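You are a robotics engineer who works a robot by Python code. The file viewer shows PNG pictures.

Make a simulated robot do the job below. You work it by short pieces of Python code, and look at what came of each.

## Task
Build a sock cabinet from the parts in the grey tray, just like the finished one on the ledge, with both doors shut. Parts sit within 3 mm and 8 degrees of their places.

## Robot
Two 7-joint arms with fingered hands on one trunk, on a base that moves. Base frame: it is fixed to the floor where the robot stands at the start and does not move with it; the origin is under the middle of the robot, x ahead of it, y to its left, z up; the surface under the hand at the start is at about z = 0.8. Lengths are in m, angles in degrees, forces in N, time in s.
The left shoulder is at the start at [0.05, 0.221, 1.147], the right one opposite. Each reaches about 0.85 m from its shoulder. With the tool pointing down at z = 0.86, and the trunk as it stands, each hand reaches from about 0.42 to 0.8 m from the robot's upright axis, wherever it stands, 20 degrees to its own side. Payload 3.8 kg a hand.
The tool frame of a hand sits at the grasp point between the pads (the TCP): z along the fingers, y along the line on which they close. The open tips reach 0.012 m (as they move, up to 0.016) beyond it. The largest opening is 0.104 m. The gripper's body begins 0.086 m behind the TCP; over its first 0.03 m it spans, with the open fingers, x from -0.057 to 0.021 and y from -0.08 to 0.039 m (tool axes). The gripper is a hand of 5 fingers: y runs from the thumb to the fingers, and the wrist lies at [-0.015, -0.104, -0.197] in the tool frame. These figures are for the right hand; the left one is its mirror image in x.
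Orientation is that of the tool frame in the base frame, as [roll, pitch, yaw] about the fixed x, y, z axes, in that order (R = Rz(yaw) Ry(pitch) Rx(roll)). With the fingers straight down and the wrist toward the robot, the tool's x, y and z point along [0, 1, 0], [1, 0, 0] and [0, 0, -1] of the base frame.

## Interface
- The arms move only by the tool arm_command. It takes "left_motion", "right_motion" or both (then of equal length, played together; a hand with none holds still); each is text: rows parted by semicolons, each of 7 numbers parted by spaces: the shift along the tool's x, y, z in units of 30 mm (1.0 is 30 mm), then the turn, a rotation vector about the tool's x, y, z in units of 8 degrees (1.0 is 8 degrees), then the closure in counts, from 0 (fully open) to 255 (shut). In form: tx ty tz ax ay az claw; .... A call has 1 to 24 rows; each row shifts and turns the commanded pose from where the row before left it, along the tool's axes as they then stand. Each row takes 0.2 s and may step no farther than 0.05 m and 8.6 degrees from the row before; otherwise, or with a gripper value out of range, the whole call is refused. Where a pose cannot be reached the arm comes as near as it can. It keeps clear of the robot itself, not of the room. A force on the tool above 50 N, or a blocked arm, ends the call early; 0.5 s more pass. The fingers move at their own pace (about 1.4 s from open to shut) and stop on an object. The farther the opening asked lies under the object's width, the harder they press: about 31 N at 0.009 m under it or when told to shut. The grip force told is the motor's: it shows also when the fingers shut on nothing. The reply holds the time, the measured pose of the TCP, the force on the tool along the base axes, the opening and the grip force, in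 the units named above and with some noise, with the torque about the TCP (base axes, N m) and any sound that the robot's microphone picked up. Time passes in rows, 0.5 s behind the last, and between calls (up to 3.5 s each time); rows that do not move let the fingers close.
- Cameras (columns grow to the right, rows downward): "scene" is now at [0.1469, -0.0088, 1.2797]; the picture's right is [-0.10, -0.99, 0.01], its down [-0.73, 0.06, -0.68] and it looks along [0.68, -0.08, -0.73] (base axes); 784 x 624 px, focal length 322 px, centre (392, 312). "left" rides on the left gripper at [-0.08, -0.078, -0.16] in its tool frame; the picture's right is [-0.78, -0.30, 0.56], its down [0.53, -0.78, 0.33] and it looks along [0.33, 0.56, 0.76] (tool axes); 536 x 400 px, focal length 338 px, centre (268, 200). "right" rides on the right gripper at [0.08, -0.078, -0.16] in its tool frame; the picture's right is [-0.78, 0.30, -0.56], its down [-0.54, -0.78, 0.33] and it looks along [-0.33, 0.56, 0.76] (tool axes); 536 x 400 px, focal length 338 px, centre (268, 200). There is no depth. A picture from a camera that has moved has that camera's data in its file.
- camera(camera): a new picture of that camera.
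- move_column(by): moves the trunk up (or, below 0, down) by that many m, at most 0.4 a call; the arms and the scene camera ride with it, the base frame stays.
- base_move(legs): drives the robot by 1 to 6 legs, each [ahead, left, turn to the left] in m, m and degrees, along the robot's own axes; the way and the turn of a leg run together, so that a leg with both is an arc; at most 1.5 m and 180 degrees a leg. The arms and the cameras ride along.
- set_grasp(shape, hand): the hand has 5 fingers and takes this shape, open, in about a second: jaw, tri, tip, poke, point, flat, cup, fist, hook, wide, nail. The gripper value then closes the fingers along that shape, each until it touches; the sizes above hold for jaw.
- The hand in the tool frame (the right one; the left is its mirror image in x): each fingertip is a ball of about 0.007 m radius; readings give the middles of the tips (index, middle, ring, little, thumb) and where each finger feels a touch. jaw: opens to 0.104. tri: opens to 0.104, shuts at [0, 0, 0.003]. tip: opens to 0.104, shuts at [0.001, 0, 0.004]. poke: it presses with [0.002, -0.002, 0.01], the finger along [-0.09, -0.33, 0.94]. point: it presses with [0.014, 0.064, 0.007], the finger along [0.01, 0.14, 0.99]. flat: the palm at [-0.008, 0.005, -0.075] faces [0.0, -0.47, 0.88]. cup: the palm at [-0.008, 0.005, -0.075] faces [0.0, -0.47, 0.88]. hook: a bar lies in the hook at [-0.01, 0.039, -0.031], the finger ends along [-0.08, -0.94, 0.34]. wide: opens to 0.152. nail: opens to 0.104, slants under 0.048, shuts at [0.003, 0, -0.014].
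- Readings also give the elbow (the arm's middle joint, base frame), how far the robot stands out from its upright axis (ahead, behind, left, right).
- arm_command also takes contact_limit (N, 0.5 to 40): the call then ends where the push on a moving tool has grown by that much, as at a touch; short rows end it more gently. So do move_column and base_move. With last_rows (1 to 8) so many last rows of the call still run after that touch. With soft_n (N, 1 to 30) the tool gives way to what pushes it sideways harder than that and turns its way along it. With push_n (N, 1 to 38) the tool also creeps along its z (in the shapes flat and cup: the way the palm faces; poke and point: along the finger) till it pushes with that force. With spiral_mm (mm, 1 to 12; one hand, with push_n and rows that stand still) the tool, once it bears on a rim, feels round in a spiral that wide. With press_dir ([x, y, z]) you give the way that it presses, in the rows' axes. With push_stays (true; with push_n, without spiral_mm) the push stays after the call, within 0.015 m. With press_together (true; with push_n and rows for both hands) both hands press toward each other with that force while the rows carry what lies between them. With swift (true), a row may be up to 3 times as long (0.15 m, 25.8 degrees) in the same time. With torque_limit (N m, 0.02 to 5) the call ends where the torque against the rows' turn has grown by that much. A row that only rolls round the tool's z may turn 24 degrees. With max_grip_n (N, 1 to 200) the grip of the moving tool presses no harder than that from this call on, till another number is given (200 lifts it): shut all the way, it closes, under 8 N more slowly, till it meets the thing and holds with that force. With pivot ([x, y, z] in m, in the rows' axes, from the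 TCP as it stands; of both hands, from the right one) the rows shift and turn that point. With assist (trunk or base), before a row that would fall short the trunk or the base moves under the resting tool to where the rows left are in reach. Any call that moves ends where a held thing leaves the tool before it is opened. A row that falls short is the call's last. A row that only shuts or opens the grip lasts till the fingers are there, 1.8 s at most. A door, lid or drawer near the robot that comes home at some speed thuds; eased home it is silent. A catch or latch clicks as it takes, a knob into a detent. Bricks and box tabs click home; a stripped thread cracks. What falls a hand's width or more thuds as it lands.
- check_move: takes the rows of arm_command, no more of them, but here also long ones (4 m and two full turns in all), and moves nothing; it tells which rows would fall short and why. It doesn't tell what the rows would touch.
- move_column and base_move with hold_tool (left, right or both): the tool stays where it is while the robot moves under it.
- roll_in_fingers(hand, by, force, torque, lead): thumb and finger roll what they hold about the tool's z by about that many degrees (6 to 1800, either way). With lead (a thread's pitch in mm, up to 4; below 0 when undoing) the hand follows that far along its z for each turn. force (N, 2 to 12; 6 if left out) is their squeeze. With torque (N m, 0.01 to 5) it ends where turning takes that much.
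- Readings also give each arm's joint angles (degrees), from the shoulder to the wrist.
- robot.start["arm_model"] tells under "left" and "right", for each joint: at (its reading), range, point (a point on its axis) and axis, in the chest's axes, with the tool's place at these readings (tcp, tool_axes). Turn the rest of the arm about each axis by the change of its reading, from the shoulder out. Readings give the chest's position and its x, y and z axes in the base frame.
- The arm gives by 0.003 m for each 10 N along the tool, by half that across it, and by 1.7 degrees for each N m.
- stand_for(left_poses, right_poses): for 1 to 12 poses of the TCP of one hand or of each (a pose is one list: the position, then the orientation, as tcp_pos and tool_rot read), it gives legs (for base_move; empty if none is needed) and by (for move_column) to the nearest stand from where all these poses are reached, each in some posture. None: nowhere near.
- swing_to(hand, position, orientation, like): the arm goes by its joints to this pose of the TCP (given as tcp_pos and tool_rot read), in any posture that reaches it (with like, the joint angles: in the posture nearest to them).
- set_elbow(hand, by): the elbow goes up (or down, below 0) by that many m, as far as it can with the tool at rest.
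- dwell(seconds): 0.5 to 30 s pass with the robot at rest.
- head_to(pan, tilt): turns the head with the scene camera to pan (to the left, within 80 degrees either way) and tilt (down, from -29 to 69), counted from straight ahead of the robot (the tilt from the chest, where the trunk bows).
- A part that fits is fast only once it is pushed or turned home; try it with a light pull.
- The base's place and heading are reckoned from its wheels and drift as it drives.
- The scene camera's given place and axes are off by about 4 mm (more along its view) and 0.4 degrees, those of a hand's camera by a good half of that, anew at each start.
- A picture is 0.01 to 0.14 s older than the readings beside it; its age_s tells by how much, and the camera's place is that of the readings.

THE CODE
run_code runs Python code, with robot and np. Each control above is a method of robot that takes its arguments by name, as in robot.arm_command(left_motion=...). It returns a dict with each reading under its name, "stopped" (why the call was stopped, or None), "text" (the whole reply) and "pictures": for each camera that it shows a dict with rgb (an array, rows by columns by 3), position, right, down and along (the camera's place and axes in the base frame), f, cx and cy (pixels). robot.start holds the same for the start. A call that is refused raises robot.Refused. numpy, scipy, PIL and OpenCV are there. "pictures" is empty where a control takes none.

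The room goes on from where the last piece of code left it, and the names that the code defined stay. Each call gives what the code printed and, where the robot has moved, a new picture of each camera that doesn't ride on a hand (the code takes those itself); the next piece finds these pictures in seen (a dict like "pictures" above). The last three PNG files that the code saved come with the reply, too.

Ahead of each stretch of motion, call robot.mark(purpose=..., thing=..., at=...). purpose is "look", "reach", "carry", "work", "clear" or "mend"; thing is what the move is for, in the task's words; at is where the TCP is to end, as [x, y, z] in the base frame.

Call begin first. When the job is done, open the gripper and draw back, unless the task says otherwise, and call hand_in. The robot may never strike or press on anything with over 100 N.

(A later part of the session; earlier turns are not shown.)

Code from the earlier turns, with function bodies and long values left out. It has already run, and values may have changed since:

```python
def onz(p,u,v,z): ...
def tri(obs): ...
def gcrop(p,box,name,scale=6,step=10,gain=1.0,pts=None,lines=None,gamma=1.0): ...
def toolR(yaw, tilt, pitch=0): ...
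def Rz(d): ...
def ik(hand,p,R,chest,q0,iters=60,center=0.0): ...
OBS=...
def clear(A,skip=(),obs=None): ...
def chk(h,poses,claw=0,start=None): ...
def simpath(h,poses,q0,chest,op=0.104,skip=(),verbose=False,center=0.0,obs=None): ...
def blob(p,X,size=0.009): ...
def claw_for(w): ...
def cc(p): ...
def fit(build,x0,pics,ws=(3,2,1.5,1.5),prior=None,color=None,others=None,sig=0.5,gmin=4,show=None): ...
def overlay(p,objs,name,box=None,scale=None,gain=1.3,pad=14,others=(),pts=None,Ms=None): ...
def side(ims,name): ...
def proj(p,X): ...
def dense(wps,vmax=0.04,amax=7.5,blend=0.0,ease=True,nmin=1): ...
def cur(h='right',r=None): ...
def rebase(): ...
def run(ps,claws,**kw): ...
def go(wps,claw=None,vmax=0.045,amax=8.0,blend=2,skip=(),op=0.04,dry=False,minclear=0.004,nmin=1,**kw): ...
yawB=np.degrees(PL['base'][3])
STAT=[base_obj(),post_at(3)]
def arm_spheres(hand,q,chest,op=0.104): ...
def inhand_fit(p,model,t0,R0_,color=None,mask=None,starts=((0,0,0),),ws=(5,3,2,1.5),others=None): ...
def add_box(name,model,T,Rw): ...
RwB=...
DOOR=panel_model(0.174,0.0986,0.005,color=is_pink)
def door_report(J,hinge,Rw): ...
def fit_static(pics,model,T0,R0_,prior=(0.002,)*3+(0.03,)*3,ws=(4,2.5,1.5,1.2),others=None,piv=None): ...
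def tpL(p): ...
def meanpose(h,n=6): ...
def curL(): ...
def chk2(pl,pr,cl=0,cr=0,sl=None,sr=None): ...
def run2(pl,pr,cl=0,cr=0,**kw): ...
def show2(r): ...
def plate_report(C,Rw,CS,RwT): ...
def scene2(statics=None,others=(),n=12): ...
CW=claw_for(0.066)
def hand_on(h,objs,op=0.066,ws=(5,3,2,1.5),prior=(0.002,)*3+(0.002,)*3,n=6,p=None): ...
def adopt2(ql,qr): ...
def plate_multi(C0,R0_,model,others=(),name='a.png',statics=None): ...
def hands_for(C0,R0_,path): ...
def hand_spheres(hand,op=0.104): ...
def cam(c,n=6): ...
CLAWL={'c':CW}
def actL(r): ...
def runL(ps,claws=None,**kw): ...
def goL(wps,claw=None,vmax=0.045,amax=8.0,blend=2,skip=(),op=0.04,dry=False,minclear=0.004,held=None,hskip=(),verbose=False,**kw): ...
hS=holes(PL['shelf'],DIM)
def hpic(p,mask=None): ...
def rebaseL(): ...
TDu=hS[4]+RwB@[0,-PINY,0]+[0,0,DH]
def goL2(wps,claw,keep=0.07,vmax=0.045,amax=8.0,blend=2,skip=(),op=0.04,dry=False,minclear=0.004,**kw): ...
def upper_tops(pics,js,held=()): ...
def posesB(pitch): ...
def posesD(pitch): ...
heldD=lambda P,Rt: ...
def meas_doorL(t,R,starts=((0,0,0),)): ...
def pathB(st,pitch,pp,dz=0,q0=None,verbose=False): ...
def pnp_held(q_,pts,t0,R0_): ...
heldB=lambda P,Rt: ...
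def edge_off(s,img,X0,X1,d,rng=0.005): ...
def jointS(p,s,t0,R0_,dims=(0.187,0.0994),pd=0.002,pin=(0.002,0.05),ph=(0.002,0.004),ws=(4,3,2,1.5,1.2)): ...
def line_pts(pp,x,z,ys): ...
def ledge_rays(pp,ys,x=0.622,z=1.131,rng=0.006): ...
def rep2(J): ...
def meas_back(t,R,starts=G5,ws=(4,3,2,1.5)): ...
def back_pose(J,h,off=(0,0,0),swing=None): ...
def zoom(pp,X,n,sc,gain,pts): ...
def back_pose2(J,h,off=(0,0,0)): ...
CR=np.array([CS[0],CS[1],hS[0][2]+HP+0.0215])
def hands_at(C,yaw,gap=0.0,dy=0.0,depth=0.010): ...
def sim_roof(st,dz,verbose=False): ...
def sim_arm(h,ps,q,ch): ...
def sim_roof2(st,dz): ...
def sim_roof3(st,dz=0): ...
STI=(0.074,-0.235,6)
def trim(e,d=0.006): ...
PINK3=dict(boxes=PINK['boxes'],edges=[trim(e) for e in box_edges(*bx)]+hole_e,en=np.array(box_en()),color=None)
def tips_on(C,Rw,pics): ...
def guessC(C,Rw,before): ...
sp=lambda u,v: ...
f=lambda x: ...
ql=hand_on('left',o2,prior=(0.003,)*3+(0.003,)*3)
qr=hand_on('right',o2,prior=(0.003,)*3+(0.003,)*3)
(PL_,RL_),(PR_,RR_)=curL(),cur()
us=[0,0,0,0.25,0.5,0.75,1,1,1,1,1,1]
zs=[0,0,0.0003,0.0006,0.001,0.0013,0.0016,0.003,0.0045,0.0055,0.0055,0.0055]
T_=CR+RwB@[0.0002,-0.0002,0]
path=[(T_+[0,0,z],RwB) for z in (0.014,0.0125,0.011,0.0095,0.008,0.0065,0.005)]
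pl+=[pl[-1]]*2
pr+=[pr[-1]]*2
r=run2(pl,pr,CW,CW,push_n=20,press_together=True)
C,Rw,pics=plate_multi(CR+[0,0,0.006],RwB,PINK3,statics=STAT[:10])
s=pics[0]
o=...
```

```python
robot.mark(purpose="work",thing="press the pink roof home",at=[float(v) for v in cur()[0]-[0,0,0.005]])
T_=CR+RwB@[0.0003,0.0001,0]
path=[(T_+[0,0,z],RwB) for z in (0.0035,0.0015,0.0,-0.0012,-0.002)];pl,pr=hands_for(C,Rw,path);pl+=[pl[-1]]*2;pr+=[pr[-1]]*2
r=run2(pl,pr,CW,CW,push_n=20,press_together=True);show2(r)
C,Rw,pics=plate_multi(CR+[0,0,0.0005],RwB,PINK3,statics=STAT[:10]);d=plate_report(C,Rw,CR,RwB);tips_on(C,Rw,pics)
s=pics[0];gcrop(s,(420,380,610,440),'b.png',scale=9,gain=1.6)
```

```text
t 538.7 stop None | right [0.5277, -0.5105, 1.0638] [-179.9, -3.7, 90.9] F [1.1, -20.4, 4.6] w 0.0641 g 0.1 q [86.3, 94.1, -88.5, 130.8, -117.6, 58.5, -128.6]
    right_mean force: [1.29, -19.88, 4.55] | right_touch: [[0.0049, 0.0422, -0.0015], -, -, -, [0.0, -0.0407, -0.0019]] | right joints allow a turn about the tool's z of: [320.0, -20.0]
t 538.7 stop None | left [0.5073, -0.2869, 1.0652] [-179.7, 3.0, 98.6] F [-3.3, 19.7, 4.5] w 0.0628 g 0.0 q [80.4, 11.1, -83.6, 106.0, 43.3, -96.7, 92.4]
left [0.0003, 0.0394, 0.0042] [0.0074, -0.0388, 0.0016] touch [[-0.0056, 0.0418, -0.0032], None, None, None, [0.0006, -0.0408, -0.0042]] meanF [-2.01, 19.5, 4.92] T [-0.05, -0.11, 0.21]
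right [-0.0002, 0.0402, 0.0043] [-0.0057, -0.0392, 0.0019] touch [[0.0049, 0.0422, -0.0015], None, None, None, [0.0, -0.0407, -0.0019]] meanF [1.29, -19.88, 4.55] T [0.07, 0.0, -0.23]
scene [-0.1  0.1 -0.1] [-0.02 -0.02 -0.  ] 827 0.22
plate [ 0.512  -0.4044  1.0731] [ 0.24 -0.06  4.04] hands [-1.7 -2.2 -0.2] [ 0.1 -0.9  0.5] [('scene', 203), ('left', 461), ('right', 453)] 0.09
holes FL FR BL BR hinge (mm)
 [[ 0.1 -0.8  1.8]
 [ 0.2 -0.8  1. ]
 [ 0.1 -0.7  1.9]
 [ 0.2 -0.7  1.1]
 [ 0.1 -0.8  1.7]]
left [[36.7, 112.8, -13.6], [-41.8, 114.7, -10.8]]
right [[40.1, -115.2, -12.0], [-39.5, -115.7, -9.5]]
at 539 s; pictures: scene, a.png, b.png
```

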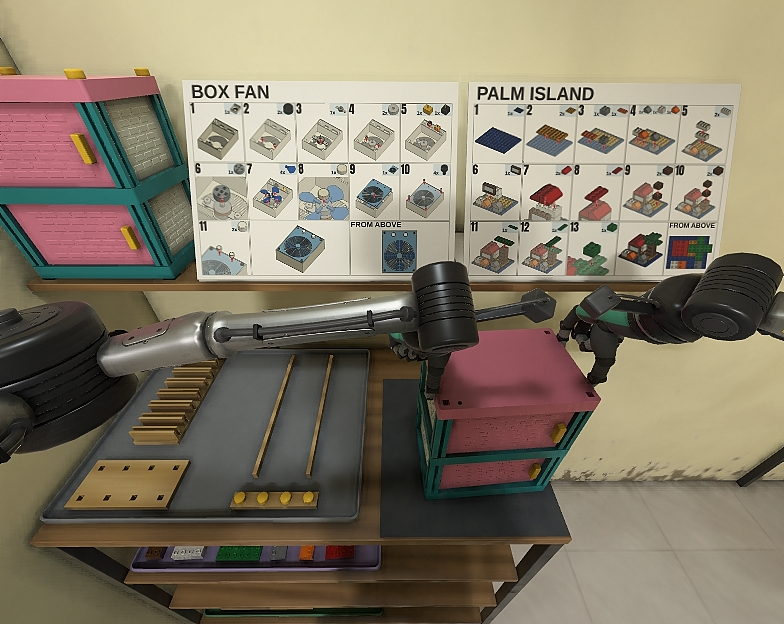

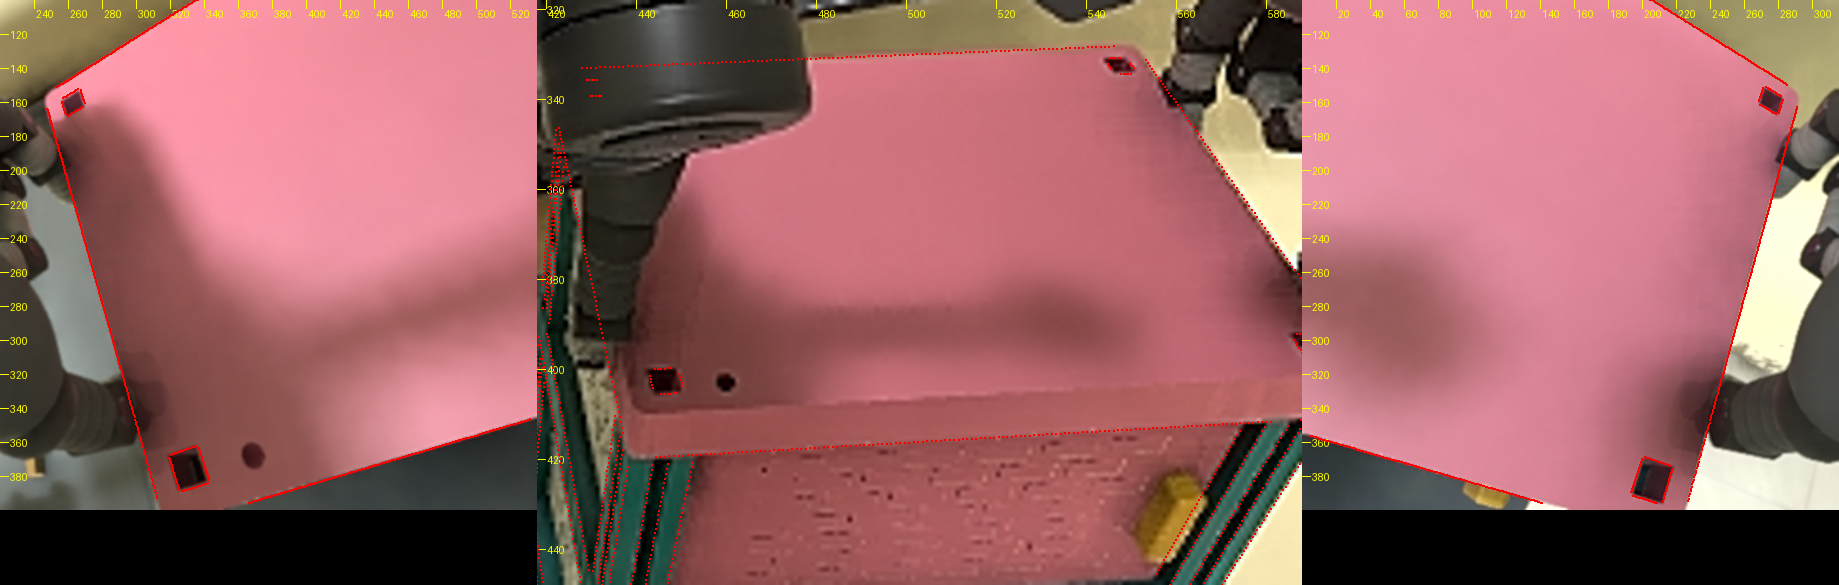

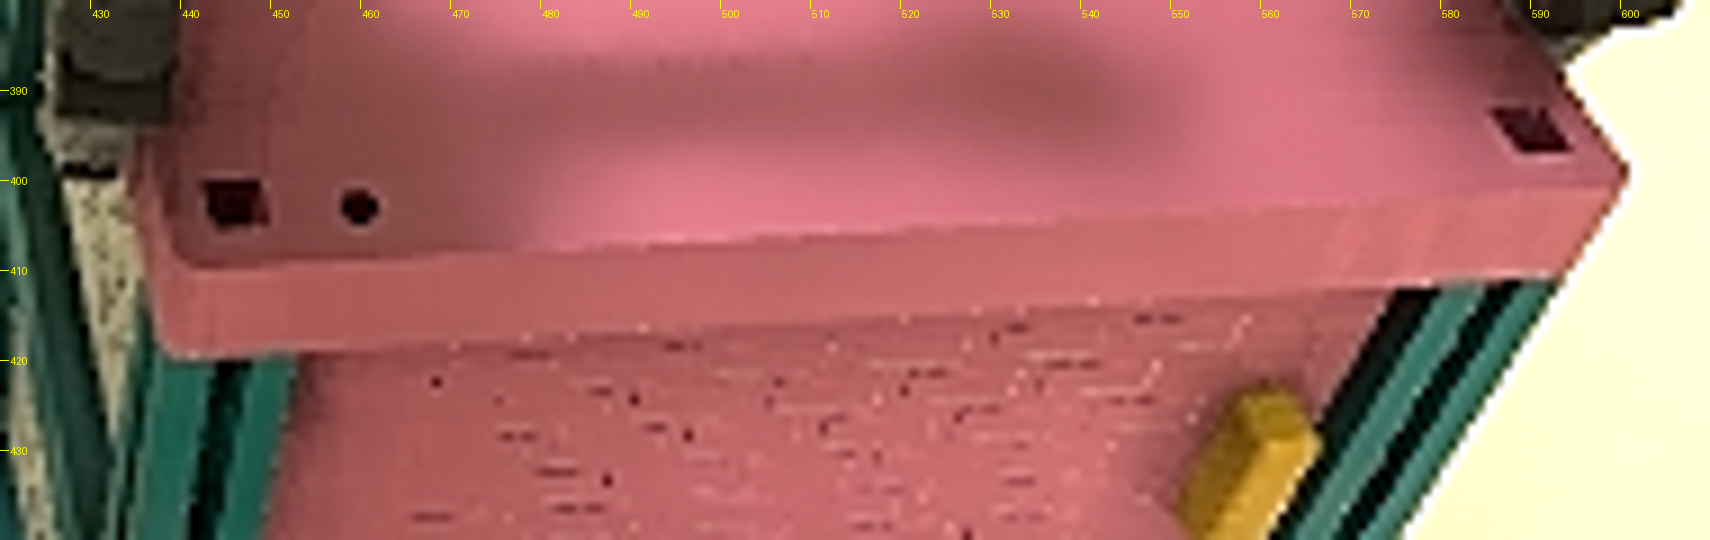

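```python
robot.mark(purpose="clear",thing="pink roof",at=[float(v) for v in cur()[0]+RwB@[0,-0.03,0.03]])
(PL_,RL_),(PR_,RR_)=curL(),cur();CO=claw_for(0.072)
steps=[(0.0015,0.001,0.2),(0.005,0.0013,0.6),(0.010,0.0015,1),(0.016,0.002,1),(0.022,0.005,1),(0.026,0.014,1)]
r=run2([(PL_+RwB@[0,a,z],Rz(-2.5*u)@RL_) for a,z,u in steps],[(PR_+RwB@[0,-a,z],Rz(2.5*u)@RR_) for a,z,u in steps],CO,CO);CLAWL['c']=CO;show2(r)
rebase();rebaseL()
C,Rw,pics=plate_multi(CR+[0,0,0.001],RwB,PINK3,statics=STAT[:10]);d=plate_report(C,Rw,CR,RwB)
s=pics[0];side([gcrop(s,(225,480,325,520),None,scale=10,gain=1.2),gcrop(s,(50,55,170,110),None,scale=8,gain=1.1)],'b.png')
```

```text
t 540.5 stop None | right [0.5281, -0.5291, 1.0748] [-179.7, -4.2, 94.3] F [1.2, -0.4, 0.6] w 0.0732 g 0.0 q [86.7, 96.9, -86.7, 128.6, -110.6, 56.5, -138.6]
    right joints allow a turn about the tool's z of: [330.0, -20.0]
t 540.5 stop None | left [0.5048, -0.2683, 1.076] [-179.4, 3.8, 95.2] F [-0.3, 0.4, 0.1] w 0.0717 g 0.0 q [80.7, 16.4, -81.6, 110.7, 45.2, -94.9, 88.5]
left [0.0002, 0.043, 0.0046] [0.0, -0.0442, 0.0035] touch None meanF None T [0.02, 0.04, 0.0]
right [-0.0006, 0.0433, 0.0034] [0.0007, -0.0444, 0.0023] touch None meanF None T [-0.01, -0.02, -0.02]
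scene [-0.1  0.1  0.2] [-0.02 -0.02  0.01] 765 0.2
plate [ 0.5116 -0.4036  1.0734] [ 0.5  -0.18  4.3 ] hands [-0.4 -1.7 -0.1] [-0.7 -0.2  0. ] [('scene', 267), ('left', 517), ('right', 540)] 0.13
holes FL FR BL BR hinge (mm)
 [[-0.7 -0.1  2.4]
 [ 0.4 -0.1  0.7]
 [-0.7  0.5  2.9]
 [ 0.4  0.5  1.2]
 [-0.6 -0.2  2.3]]
at 540 s; pictures: scene, a.png, b.png
```

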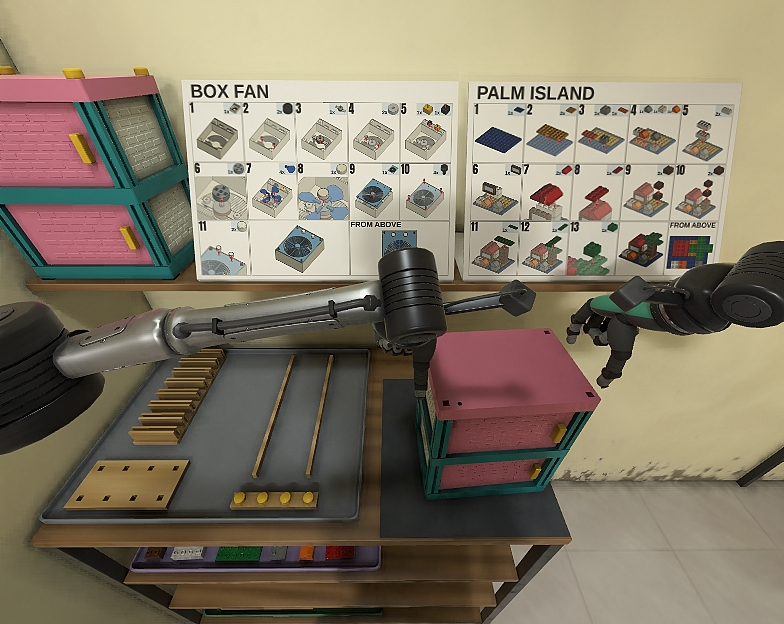

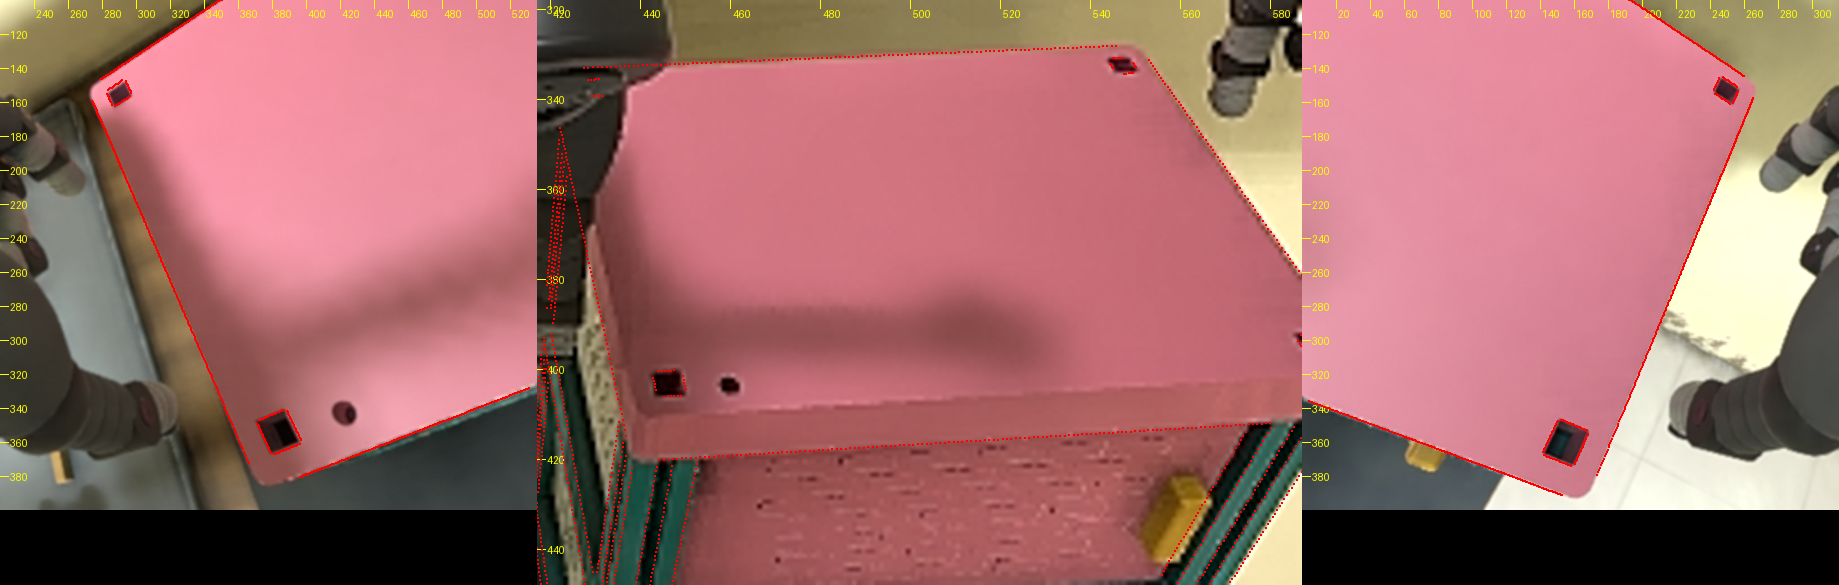

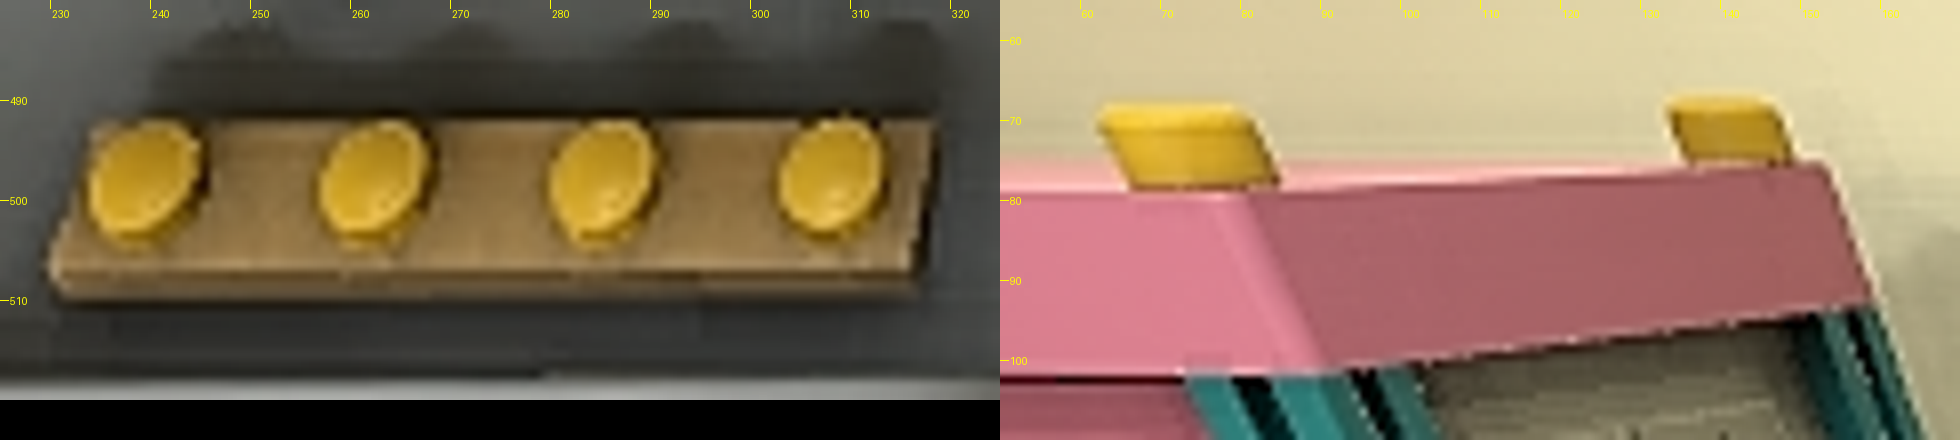

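```python
import inspect
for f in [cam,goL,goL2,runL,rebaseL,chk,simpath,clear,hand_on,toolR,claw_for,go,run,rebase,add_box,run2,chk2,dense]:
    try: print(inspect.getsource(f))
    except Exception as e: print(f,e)
print(OBS.keys() if hasattr(OBS,'keys') else OBS)
print(hS)
```

```text
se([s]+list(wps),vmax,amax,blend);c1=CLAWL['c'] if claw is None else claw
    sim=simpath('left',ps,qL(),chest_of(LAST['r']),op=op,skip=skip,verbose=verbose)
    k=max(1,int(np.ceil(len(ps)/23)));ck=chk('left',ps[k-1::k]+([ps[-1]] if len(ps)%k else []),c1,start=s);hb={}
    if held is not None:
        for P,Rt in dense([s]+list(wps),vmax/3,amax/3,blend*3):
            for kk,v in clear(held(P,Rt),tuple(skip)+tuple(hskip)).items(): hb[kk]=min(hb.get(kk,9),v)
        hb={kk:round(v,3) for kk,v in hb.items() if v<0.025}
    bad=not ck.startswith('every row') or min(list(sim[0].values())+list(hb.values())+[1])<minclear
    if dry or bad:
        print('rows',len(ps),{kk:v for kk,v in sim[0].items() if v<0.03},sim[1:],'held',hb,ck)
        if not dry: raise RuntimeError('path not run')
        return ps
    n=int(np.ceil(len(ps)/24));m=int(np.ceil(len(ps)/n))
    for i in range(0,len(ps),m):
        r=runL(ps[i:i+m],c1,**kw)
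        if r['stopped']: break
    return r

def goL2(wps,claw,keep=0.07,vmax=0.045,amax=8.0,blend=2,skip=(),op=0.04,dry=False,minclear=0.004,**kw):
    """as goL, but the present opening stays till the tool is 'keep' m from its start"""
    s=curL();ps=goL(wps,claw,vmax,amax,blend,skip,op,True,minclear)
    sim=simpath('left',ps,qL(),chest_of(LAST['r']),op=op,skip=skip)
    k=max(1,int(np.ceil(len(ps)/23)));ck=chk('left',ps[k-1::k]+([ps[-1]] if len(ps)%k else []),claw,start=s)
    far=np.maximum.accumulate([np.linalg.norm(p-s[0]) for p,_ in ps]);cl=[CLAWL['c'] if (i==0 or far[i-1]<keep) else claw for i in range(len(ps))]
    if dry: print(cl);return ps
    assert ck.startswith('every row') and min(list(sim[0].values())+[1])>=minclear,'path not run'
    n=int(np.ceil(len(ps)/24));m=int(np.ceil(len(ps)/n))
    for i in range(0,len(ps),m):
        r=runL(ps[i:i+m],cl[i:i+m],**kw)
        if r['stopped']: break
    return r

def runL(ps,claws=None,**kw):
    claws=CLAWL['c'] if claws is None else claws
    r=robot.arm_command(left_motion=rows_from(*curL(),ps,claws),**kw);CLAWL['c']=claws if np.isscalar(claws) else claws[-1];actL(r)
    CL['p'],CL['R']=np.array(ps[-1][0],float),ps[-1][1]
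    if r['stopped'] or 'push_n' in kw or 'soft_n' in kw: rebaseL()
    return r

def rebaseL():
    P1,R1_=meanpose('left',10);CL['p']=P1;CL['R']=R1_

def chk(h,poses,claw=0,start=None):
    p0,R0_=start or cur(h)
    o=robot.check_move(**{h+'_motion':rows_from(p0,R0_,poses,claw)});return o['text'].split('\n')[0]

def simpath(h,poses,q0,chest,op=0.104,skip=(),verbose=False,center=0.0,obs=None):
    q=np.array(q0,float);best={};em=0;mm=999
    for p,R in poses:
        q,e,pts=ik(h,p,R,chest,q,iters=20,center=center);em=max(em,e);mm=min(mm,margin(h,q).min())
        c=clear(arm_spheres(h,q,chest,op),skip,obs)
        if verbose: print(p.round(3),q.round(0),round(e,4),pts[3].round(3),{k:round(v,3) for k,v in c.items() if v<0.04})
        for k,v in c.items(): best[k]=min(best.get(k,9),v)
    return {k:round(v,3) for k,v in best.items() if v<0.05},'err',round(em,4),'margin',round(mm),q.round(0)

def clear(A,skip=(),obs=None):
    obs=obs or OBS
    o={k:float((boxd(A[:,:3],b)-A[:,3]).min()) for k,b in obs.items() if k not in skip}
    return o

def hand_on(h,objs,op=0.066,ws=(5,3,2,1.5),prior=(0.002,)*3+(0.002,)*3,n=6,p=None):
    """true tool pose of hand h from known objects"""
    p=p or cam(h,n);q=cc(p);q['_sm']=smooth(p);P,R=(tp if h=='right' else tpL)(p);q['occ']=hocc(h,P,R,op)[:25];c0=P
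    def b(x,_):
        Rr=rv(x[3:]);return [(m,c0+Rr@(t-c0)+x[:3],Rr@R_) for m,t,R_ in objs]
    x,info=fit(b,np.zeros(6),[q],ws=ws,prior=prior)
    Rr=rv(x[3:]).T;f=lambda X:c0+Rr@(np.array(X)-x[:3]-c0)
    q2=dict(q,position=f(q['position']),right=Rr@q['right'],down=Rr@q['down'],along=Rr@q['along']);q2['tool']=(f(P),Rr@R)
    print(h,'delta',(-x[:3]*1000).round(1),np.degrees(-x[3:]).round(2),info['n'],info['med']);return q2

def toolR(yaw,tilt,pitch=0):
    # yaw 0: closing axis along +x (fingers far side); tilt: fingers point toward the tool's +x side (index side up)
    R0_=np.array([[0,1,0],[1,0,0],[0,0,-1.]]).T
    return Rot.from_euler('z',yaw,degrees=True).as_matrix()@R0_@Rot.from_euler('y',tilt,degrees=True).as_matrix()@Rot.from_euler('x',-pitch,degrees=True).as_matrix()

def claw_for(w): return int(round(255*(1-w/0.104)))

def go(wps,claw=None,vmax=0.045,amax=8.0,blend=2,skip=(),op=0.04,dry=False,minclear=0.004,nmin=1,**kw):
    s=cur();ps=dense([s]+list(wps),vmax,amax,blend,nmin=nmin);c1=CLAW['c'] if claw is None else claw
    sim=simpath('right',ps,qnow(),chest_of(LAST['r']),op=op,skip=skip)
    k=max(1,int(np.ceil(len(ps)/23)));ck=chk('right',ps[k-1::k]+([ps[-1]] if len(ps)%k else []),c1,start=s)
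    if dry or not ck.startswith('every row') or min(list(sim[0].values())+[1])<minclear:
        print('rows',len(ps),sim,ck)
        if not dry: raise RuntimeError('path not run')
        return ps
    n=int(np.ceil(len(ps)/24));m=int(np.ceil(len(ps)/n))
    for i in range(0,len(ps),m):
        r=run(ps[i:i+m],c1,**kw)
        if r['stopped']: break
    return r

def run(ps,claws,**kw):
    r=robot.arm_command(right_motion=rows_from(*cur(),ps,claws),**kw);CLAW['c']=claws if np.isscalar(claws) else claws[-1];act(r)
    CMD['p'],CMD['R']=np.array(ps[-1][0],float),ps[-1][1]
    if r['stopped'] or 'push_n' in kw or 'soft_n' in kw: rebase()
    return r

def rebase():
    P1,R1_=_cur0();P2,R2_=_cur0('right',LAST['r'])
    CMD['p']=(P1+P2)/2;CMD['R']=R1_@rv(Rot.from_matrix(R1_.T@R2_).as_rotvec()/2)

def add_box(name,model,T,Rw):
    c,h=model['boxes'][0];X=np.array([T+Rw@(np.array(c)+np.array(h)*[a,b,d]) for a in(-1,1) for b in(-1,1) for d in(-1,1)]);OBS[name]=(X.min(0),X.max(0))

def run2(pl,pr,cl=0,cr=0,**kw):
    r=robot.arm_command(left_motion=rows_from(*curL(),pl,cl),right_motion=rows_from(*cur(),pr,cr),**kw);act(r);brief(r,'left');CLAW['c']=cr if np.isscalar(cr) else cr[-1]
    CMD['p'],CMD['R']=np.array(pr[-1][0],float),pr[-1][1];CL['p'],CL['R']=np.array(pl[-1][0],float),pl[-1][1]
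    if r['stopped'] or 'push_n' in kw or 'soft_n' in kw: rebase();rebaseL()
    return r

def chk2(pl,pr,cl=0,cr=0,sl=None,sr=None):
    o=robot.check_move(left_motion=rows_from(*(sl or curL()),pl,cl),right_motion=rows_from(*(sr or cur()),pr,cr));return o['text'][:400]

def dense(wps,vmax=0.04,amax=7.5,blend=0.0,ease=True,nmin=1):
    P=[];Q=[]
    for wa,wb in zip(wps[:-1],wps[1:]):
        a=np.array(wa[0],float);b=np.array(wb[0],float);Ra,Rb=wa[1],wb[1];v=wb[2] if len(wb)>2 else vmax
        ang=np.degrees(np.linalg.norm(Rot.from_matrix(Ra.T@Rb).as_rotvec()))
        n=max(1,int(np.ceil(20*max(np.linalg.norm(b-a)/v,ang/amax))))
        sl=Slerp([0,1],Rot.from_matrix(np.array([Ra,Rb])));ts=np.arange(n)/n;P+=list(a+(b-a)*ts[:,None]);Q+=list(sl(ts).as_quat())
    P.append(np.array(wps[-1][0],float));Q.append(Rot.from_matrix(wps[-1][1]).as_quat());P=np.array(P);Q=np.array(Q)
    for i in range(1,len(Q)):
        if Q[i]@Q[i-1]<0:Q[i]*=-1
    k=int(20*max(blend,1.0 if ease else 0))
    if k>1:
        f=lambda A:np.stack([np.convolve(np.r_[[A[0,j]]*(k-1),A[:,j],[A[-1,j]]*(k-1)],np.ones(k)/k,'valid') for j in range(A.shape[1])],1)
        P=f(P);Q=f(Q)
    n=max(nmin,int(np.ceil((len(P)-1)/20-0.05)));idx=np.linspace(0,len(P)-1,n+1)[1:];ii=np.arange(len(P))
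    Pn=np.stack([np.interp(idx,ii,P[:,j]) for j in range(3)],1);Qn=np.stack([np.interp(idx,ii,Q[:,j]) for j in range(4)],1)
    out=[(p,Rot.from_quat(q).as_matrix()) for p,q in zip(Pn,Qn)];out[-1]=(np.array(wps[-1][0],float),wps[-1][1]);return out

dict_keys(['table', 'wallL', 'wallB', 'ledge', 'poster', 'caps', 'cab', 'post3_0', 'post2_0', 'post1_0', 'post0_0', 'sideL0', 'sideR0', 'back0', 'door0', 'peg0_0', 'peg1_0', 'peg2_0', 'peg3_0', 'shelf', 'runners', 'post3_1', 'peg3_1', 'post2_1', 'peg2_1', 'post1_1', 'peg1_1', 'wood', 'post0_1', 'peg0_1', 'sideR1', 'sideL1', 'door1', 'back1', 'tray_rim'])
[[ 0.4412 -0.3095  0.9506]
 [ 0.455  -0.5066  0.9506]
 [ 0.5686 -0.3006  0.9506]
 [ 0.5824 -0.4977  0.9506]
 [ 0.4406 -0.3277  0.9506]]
at 540 s; pictures: none, as the robot has not moved
```

```python
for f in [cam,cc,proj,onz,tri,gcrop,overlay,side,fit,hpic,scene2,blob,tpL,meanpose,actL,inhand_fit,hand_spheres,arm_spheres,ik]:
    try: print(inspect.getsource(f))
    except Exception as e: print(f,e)
p=cam('scene',8)
from PIL import Image
Image.fromarray(p['rgb']).resize((1568,1248),Image.LANCZOS).save('s.png')
print(OBS)
```

```text
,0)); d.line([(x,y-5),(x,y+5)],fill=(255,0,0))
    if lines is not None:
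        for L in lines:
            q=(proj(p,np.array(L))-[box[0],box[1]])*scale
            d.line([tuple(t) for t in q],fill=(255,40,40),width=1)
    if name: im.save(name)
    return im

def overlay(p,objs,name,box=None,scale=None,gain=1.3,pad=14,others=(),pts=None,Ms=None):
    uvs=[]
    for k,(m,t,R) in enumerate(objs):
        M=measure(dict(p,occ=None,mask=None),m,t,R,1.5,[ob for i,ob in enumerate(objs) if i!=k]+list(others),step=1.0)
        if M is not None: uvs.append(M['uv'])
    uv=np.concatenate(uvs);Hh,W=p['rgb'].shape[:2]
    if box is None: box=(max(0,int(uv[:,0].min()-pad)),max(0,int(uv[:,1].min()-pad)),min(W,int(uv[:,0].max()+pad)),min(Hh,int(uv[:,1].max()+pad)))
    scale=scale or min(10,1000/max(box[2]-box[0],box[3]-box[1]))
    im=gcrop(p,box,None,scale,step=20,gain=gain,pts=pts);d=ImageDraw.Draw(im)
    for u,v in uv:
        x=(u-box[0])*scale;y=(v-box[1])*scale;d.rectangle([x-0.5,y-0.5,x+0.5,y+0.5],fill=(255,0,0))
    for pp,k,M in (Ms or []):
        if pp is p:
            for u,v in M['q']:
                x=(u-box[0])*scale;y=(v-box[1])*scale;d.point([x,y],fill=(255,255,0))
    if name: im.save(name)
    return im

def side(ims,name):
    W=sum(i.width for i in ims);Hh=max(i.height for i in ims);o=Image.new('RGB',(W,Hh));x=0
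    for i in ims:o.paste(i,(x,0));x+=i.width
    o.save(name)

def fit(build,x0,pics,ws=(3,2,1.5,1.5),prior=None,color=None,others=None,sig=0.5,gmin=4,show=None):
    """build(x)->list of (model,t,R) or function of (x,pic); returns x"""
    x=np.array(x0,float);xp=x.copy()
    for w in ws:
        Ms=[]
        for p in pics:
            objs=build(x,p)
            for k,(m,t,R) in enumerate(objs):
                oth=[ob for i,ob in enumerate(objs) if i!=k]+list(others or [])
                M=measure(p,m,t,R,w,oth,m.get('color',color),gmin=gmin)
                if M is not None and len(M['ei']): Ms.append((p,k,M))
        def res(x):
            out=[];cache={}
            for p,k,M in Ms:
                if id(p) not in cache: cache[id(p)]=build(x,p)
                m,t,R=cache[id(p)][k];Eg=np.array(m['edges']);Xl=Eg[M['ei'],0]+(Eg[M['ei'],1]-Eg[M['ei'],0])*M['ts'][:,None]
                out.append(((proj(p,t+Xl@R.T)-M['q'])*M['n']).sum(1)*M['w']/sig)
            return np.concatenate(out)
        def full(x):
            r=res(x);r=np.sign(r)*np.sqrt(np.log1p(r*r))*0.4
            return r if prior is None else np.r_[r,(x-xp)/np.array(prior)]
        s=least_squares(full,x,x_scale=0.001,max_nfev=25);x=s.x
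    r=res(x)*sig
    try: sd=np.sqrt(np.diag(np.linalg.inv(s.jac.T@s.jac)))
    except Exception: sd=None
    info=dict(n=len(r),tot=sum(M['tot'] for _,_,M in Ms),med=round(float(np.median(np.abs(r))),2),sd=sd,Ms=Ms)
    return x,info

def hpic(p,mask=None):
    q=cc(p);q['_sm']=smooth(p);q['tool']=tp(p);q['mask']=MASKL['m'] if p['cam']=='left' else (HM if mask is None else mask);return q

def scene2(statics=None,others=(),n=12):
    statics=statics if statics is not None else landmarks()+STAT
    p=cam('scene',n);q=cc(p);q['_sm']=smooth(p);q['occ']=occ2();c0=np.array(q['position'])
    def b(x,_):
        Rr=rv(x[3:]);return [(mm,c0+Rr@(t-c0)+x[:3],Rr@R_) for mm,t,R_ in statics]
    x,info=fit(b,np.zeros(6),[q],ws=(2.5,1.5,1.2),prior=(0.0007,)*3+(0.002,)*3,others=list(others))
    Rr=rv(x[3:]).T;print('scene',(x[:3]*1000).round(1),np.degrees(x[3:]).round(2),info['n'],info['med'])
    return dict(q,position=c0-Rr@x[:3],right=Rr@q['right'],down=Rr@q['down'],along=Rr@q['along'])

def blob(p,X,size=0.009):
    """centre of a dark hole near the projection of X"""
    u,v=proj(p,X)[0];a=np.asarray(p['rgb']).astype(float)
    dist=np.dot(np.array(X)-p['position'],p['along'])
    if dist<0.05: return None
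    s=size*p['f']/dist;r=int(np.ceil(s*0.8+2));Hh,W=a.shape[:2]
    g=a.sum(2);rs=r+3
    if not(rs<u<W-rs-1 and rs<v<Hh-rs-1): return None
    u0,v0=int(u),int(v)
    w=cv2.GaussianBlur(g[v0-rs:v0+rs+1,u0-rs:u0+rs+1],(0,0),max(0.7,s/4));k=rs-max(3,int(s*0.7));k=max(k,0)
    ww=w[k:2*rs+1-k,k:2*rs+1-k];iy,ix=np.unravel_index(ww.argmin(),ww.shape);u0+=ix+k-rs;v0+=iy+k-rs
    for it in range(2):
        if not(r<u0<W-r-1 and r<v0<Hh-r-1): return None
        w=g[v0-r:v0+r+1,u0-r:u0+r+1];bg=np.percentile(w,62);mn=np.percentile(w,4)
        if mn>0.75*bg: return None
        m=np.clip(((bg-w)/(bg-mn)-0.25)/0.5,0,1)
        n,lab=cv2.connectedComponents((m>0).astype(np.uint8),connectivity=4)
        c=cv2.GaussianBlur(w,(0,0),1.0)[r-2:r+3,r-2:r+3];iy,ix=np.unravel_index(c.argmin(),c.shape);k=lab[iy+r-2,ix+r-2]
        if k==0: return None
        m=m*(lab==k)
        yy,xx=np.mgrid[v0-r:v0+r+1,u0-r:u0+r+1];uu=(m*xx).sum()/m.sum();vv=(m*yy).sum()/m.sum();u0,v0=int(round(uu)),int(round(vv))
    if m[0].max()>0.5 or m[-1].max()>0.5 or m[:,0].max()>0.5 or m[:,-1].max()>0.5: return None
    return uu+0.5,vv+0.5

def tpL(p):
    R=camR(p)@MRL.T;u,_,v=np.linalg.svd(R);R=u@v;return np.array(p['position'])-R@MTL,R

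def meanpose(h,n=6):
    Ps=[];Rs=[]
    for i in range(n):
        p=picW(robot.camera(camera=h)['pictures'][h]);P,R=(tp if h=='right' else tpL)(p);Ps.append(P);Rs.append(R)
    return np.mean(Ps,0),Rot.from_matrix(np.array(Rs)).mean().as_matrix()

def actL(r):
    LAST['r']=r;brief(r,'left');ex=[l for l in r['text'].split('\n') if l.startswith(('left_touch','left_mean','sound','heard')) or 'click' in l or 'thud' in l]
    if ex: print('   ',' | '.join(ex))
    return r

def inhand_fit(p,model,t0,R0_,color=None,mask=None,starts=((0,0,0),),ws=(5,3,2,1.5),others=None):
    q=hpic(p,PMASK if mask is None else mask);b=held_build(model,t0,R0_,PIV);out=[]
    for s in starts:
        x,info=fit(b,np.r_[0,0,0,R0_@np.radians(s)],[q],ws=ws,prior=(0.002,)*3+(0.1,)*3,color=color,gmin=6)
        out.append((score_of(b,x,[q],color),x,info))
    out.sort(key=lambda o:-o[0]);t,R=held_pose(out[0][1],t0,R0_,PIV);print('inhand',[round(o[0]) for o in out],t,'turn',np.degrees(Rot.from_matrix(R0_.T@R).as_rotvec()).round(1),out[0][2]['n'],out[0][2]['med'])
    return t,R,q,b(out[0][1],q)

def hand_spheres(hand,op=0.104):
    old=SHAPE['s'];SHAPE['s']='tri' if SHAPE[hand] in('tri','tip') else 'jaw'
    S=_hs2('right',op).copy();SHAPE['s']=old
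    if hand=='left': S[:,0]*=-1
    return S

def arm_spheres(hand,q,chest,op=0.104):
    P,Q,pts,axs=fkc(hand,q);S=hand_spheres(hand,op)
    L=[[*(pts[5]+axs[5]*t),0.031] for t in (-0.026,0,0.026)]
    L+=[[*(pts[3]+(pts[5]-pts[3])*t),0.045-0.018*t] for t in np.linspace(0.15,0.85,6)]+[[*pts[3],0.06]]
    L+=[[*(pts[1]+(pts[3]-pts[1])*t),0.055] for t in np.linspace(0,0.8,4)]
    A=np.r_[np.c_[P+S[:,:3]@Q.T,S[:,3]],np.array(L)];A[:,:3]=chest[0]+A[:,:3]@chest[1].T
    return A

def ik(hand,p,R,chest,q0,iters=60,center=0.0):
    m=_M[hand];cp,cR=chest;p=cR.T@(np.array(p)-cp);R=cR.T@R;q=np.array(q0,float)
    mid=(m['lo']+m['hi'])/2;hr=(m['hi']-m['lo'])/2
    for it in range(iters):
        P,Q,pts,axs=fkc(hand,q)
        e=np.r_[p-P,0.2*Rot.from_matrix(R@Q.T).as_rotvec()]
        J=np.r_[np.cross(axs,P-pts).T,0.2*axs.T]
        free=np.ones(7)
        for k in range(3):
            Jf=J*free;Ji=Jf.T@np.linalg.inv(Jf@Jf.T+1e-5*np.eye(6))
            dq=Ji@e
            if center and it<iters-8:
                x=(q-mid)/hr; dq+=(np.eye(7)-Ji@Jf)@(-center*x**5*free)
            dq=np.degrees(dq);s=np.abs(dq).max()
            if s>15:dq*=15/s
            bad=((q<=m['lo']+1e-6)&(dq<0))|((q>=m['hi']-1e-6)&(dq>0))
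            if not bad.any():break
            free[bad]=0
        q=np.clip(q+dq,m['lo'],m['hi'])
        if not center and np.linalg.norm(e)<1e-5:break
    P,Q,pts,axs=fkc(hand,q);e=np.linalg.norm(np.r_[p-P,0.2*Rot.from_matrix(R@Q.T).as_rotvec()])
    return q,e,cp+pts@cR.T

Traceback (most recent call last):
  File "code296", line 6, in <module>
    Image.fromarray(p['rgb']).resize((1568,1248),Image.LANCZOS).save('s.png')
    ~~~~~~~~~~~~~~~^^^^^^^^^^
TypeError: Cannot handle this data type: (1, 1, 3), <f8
at 540 s; pictures: none, as the robot has not moved
```

```python
Image.fromarray(np.clip(p['rgb'],0,255).astype(np.uint8)).resize((1568,1248),Image.LANCZOS).save('s.png')
for k,v in OBS.items(): print(k,np.round(v,3).tolist())
print(STI)
```

```text
table [[0.363, -0.54, 0.0], [0.82, 0.34, 0.803]]
wallL [[-1.0, 0.358, 0.0], [1.0, 0.5, 3.0]]
wallB [[0.815, -3.0, 0.0], [1.0, 1.0, 3.0]]
ledge [[0.62, -1.2, 1.126], [0.82, 0.36, 1.146]]
poster [[0.634, -1.2, 1.14], [0.82, 0.36, 1.46]]
caps [[0.41, -0.11, 0.8], [0.44, 0.04, 0.83]]
cab [[0.428, -0.526, 0.8], [0.594, -0.294, 0.826]]
post3_0 [[0.572, -0.509, 0.829], [0.593, -0.487, 0.929]]
post2_0 [[0.558, -0.311, 0.829], [0.58, -0.29, 0.929]]
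post1_0 [[0.445, -0.518, 0.829], [0.466, -0.496, 0.929]]
post0_0 [[0.431, -0.32, 0.829], [0.452, -0.299, 0.929]]
sideL0 [[0.446, -0.311, 0.829], [0.564, -0.3, 0.928]]
sideR0 [[0.46, -0.508, 0.829], [0.578, -0.497, 0.928]]
back0 [[0.568, -0.493, 0.829], [0.584, -0.306, 0.928]]
door0 [[0.438, -0.496, 0.828], [0.458, -0.322, 0.928]]
peg0_0 [[0.437, -0.314, 0.829], [0.446, -0.305, 0.939]]
peg1_0 [[0.451, -0.511, 0.829], [0.46, -0.503, 0.939]]
peg2_0 [[0.565, -0.305, 0.829], [0.573, -0.296, 0.939]]
peg3_0 [[0.578, -0.502, 0.829], [0.587, -0.494, 0.939]]
shelf [[0.43, -0.518, 0.929], [0.594, -0.289, 0.951]]
runners [[0.46, -0.09, 0.8], [0.79, 0.03, 0.823]]
post3_1 [[0.572, -0.508, 0.951], [0.593, -0.487, 1.05]]
peg3_1 [[0.578, -0.502, 0.951], [0.587, -0.493, 1.06]]
post2_1 [[0.558, -0.311, 0.951], [0.579, -0.29, 1.05]]
peg2_1 [[0.564, -0.305, 0.951], [0.573, -0.296, 1.06]]
post1_1 [[0.444, -0.517, 0.951], [0.466, -0.496, 1.05]]
peg1_1 [[0.451, -0.511, 0.951], [0.459, -0.502, 1.06]]
wood [[0.536, 0.196, 0.8], [0.79, 0.288, 0.843]]
post0_1 [[0.431, -0.32, 0.951], [0.452, -0.299, 1.05]]
peg0_1 [[0.437, -0.314, 0.951], [0.446, -0.305, 1.06]]
sideR1 [[0.46, -0.508, 0.951], [0.578, -0.497, 1.05]]
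sideL1 [[0.446, -0.311, 0.951], [0.564, -0.299, 1.05]]
door1 [[0.438, -0.496, 0.951], [0.455, -0.322, 1.049]]
back1 [[0.567, -0.492, 0.951], [0.584, -0.306, 1.049]]
tray_rim [[0.38, -0.19, 0.8], [0.81, -0.172, 0.822]]
(0.074, -0.235, 6)
at 540 s; pictures: s.png
```

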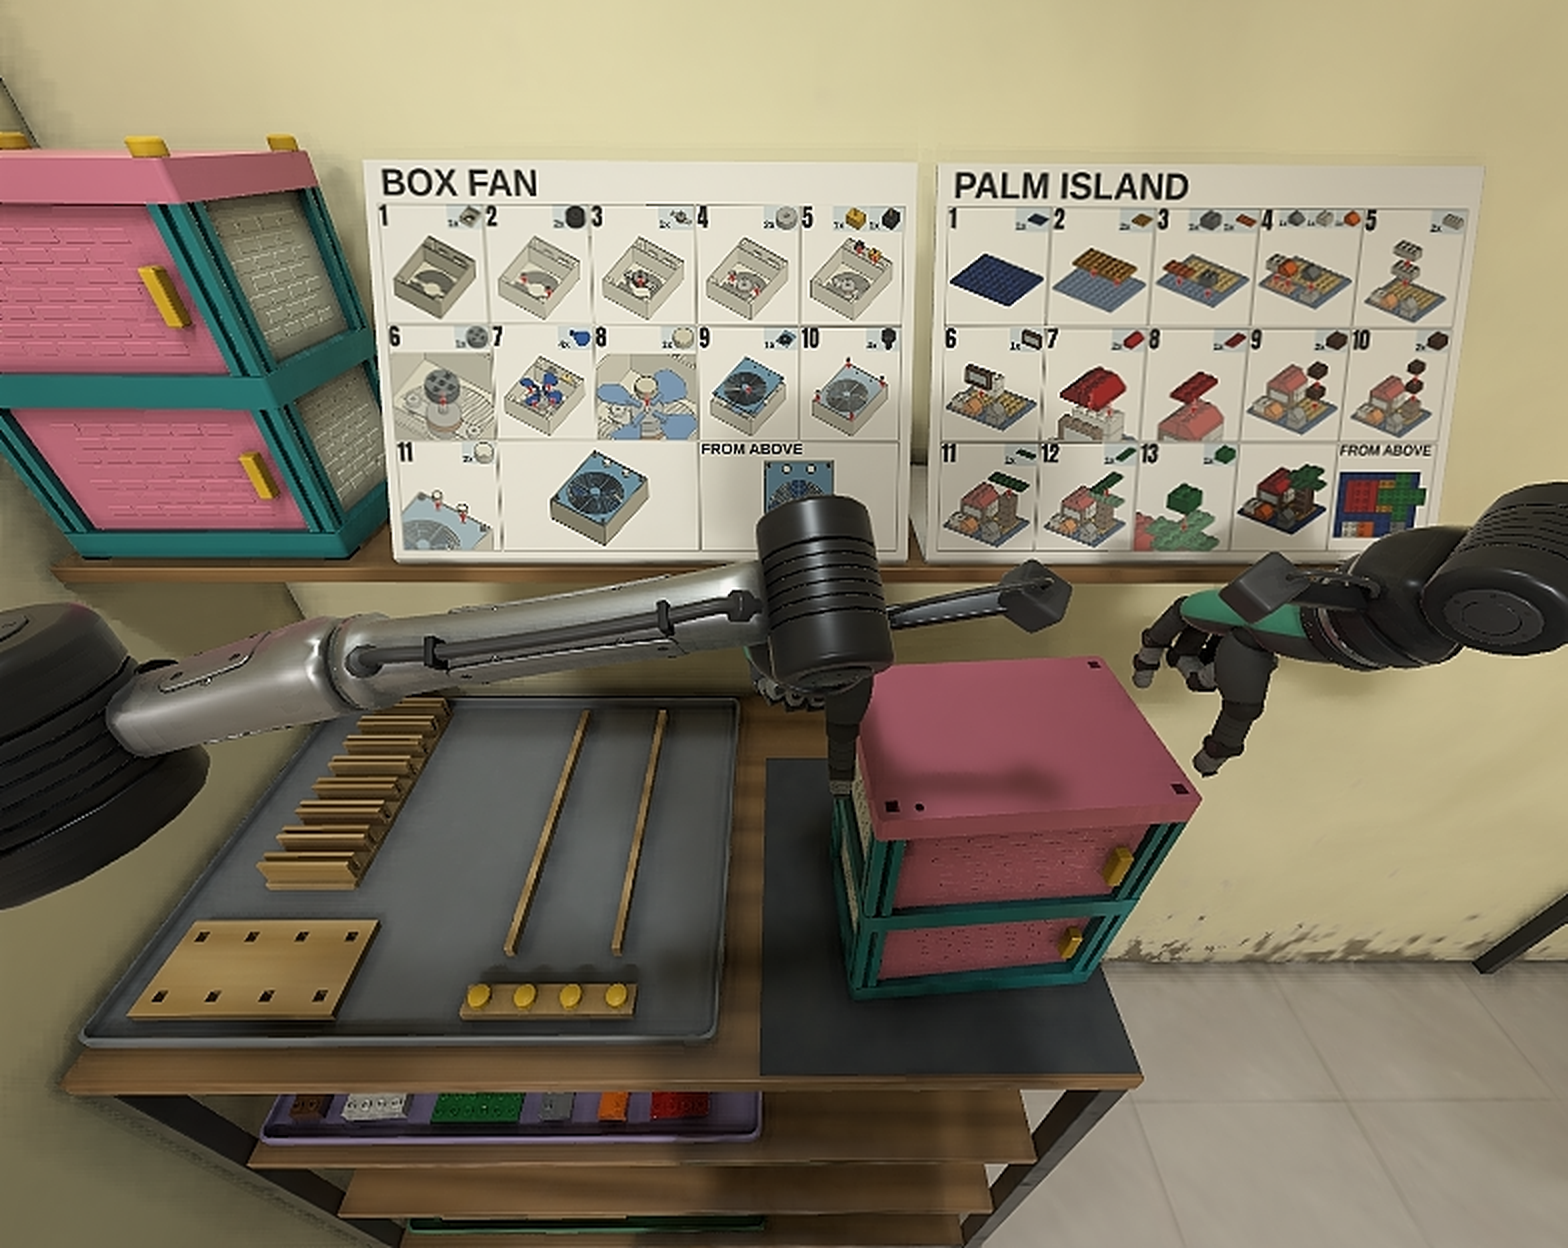

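```python
C=np.array([0.5116,-0.4036,1.0734])
print(yawB,PINK3['boxes'],PINK3.keys())
print([ (np.round(s[1],4)) for s in STAT])
pS=cam('scene',24)
a=gcrop(pS,(222,480,328,516),None,12,gain=1.3)
b=gcrop(pS,(0,58,165,100),None,8,gain=1.0)
o=Image.new('RGB',(max(a.width,b.width),a.height+b.height));o.paste(a,(0,0));o.paste(b,(0,a.height));o.save('a.png')
pl=cam('left',8);pr=cam('right',8)
side([gcrop(pl,(0,0,536,400),None,1.6,step=50),gcrop(pr,(0,0,536,400),None,1.6,step=50)],'b.png')
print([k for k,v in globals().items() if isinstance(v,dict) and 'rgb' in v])
```

```text
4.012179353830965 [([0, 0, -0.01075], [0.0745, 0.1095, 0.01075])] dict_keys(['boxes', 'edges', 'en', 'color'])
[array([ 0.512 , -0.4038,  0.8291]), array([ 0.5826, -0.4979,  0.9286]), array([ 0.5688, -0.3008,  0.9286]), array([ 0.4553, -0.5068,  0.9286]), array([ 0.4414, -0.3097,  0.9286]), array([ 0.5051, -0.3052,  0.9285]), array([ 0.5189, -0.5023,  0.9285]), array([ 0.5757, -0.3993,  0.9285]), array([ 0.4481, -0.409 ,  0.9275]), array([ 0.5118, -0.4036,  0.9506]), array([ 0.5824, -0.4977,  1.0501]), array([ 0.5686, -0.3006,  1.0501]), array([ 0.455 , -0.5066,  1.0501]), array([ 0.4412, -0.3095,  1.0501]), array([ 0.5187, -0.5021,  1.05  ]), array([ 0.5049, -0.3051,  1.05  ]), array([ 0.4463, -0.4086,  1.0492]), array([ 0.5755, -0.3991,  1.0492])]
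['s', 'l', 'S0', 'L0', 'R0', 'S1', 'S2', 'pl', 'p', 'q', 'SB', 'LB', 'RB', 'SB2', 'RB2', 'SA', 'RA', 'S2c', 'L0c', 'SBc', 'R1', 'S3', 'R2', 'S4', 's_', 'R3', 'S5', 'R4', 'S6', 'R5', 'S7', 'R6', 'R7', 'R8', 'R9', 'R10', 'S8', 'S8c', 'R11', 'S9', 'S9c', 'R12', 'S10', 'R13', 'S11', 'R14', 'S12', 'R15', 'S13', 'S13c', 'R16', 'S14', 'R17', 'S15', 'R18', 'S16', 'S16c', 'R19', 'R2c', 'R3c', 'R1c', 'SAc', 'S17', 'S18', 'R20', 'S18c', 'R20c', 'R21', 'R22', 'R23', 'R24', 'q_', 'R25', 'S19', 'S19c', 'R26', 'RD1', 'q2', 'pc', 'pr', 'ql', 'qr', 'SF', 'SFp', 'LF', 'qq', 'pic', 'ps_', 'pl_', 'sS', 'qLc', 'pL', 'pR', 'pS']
at 540 s; pictures: a.png, b.png
```

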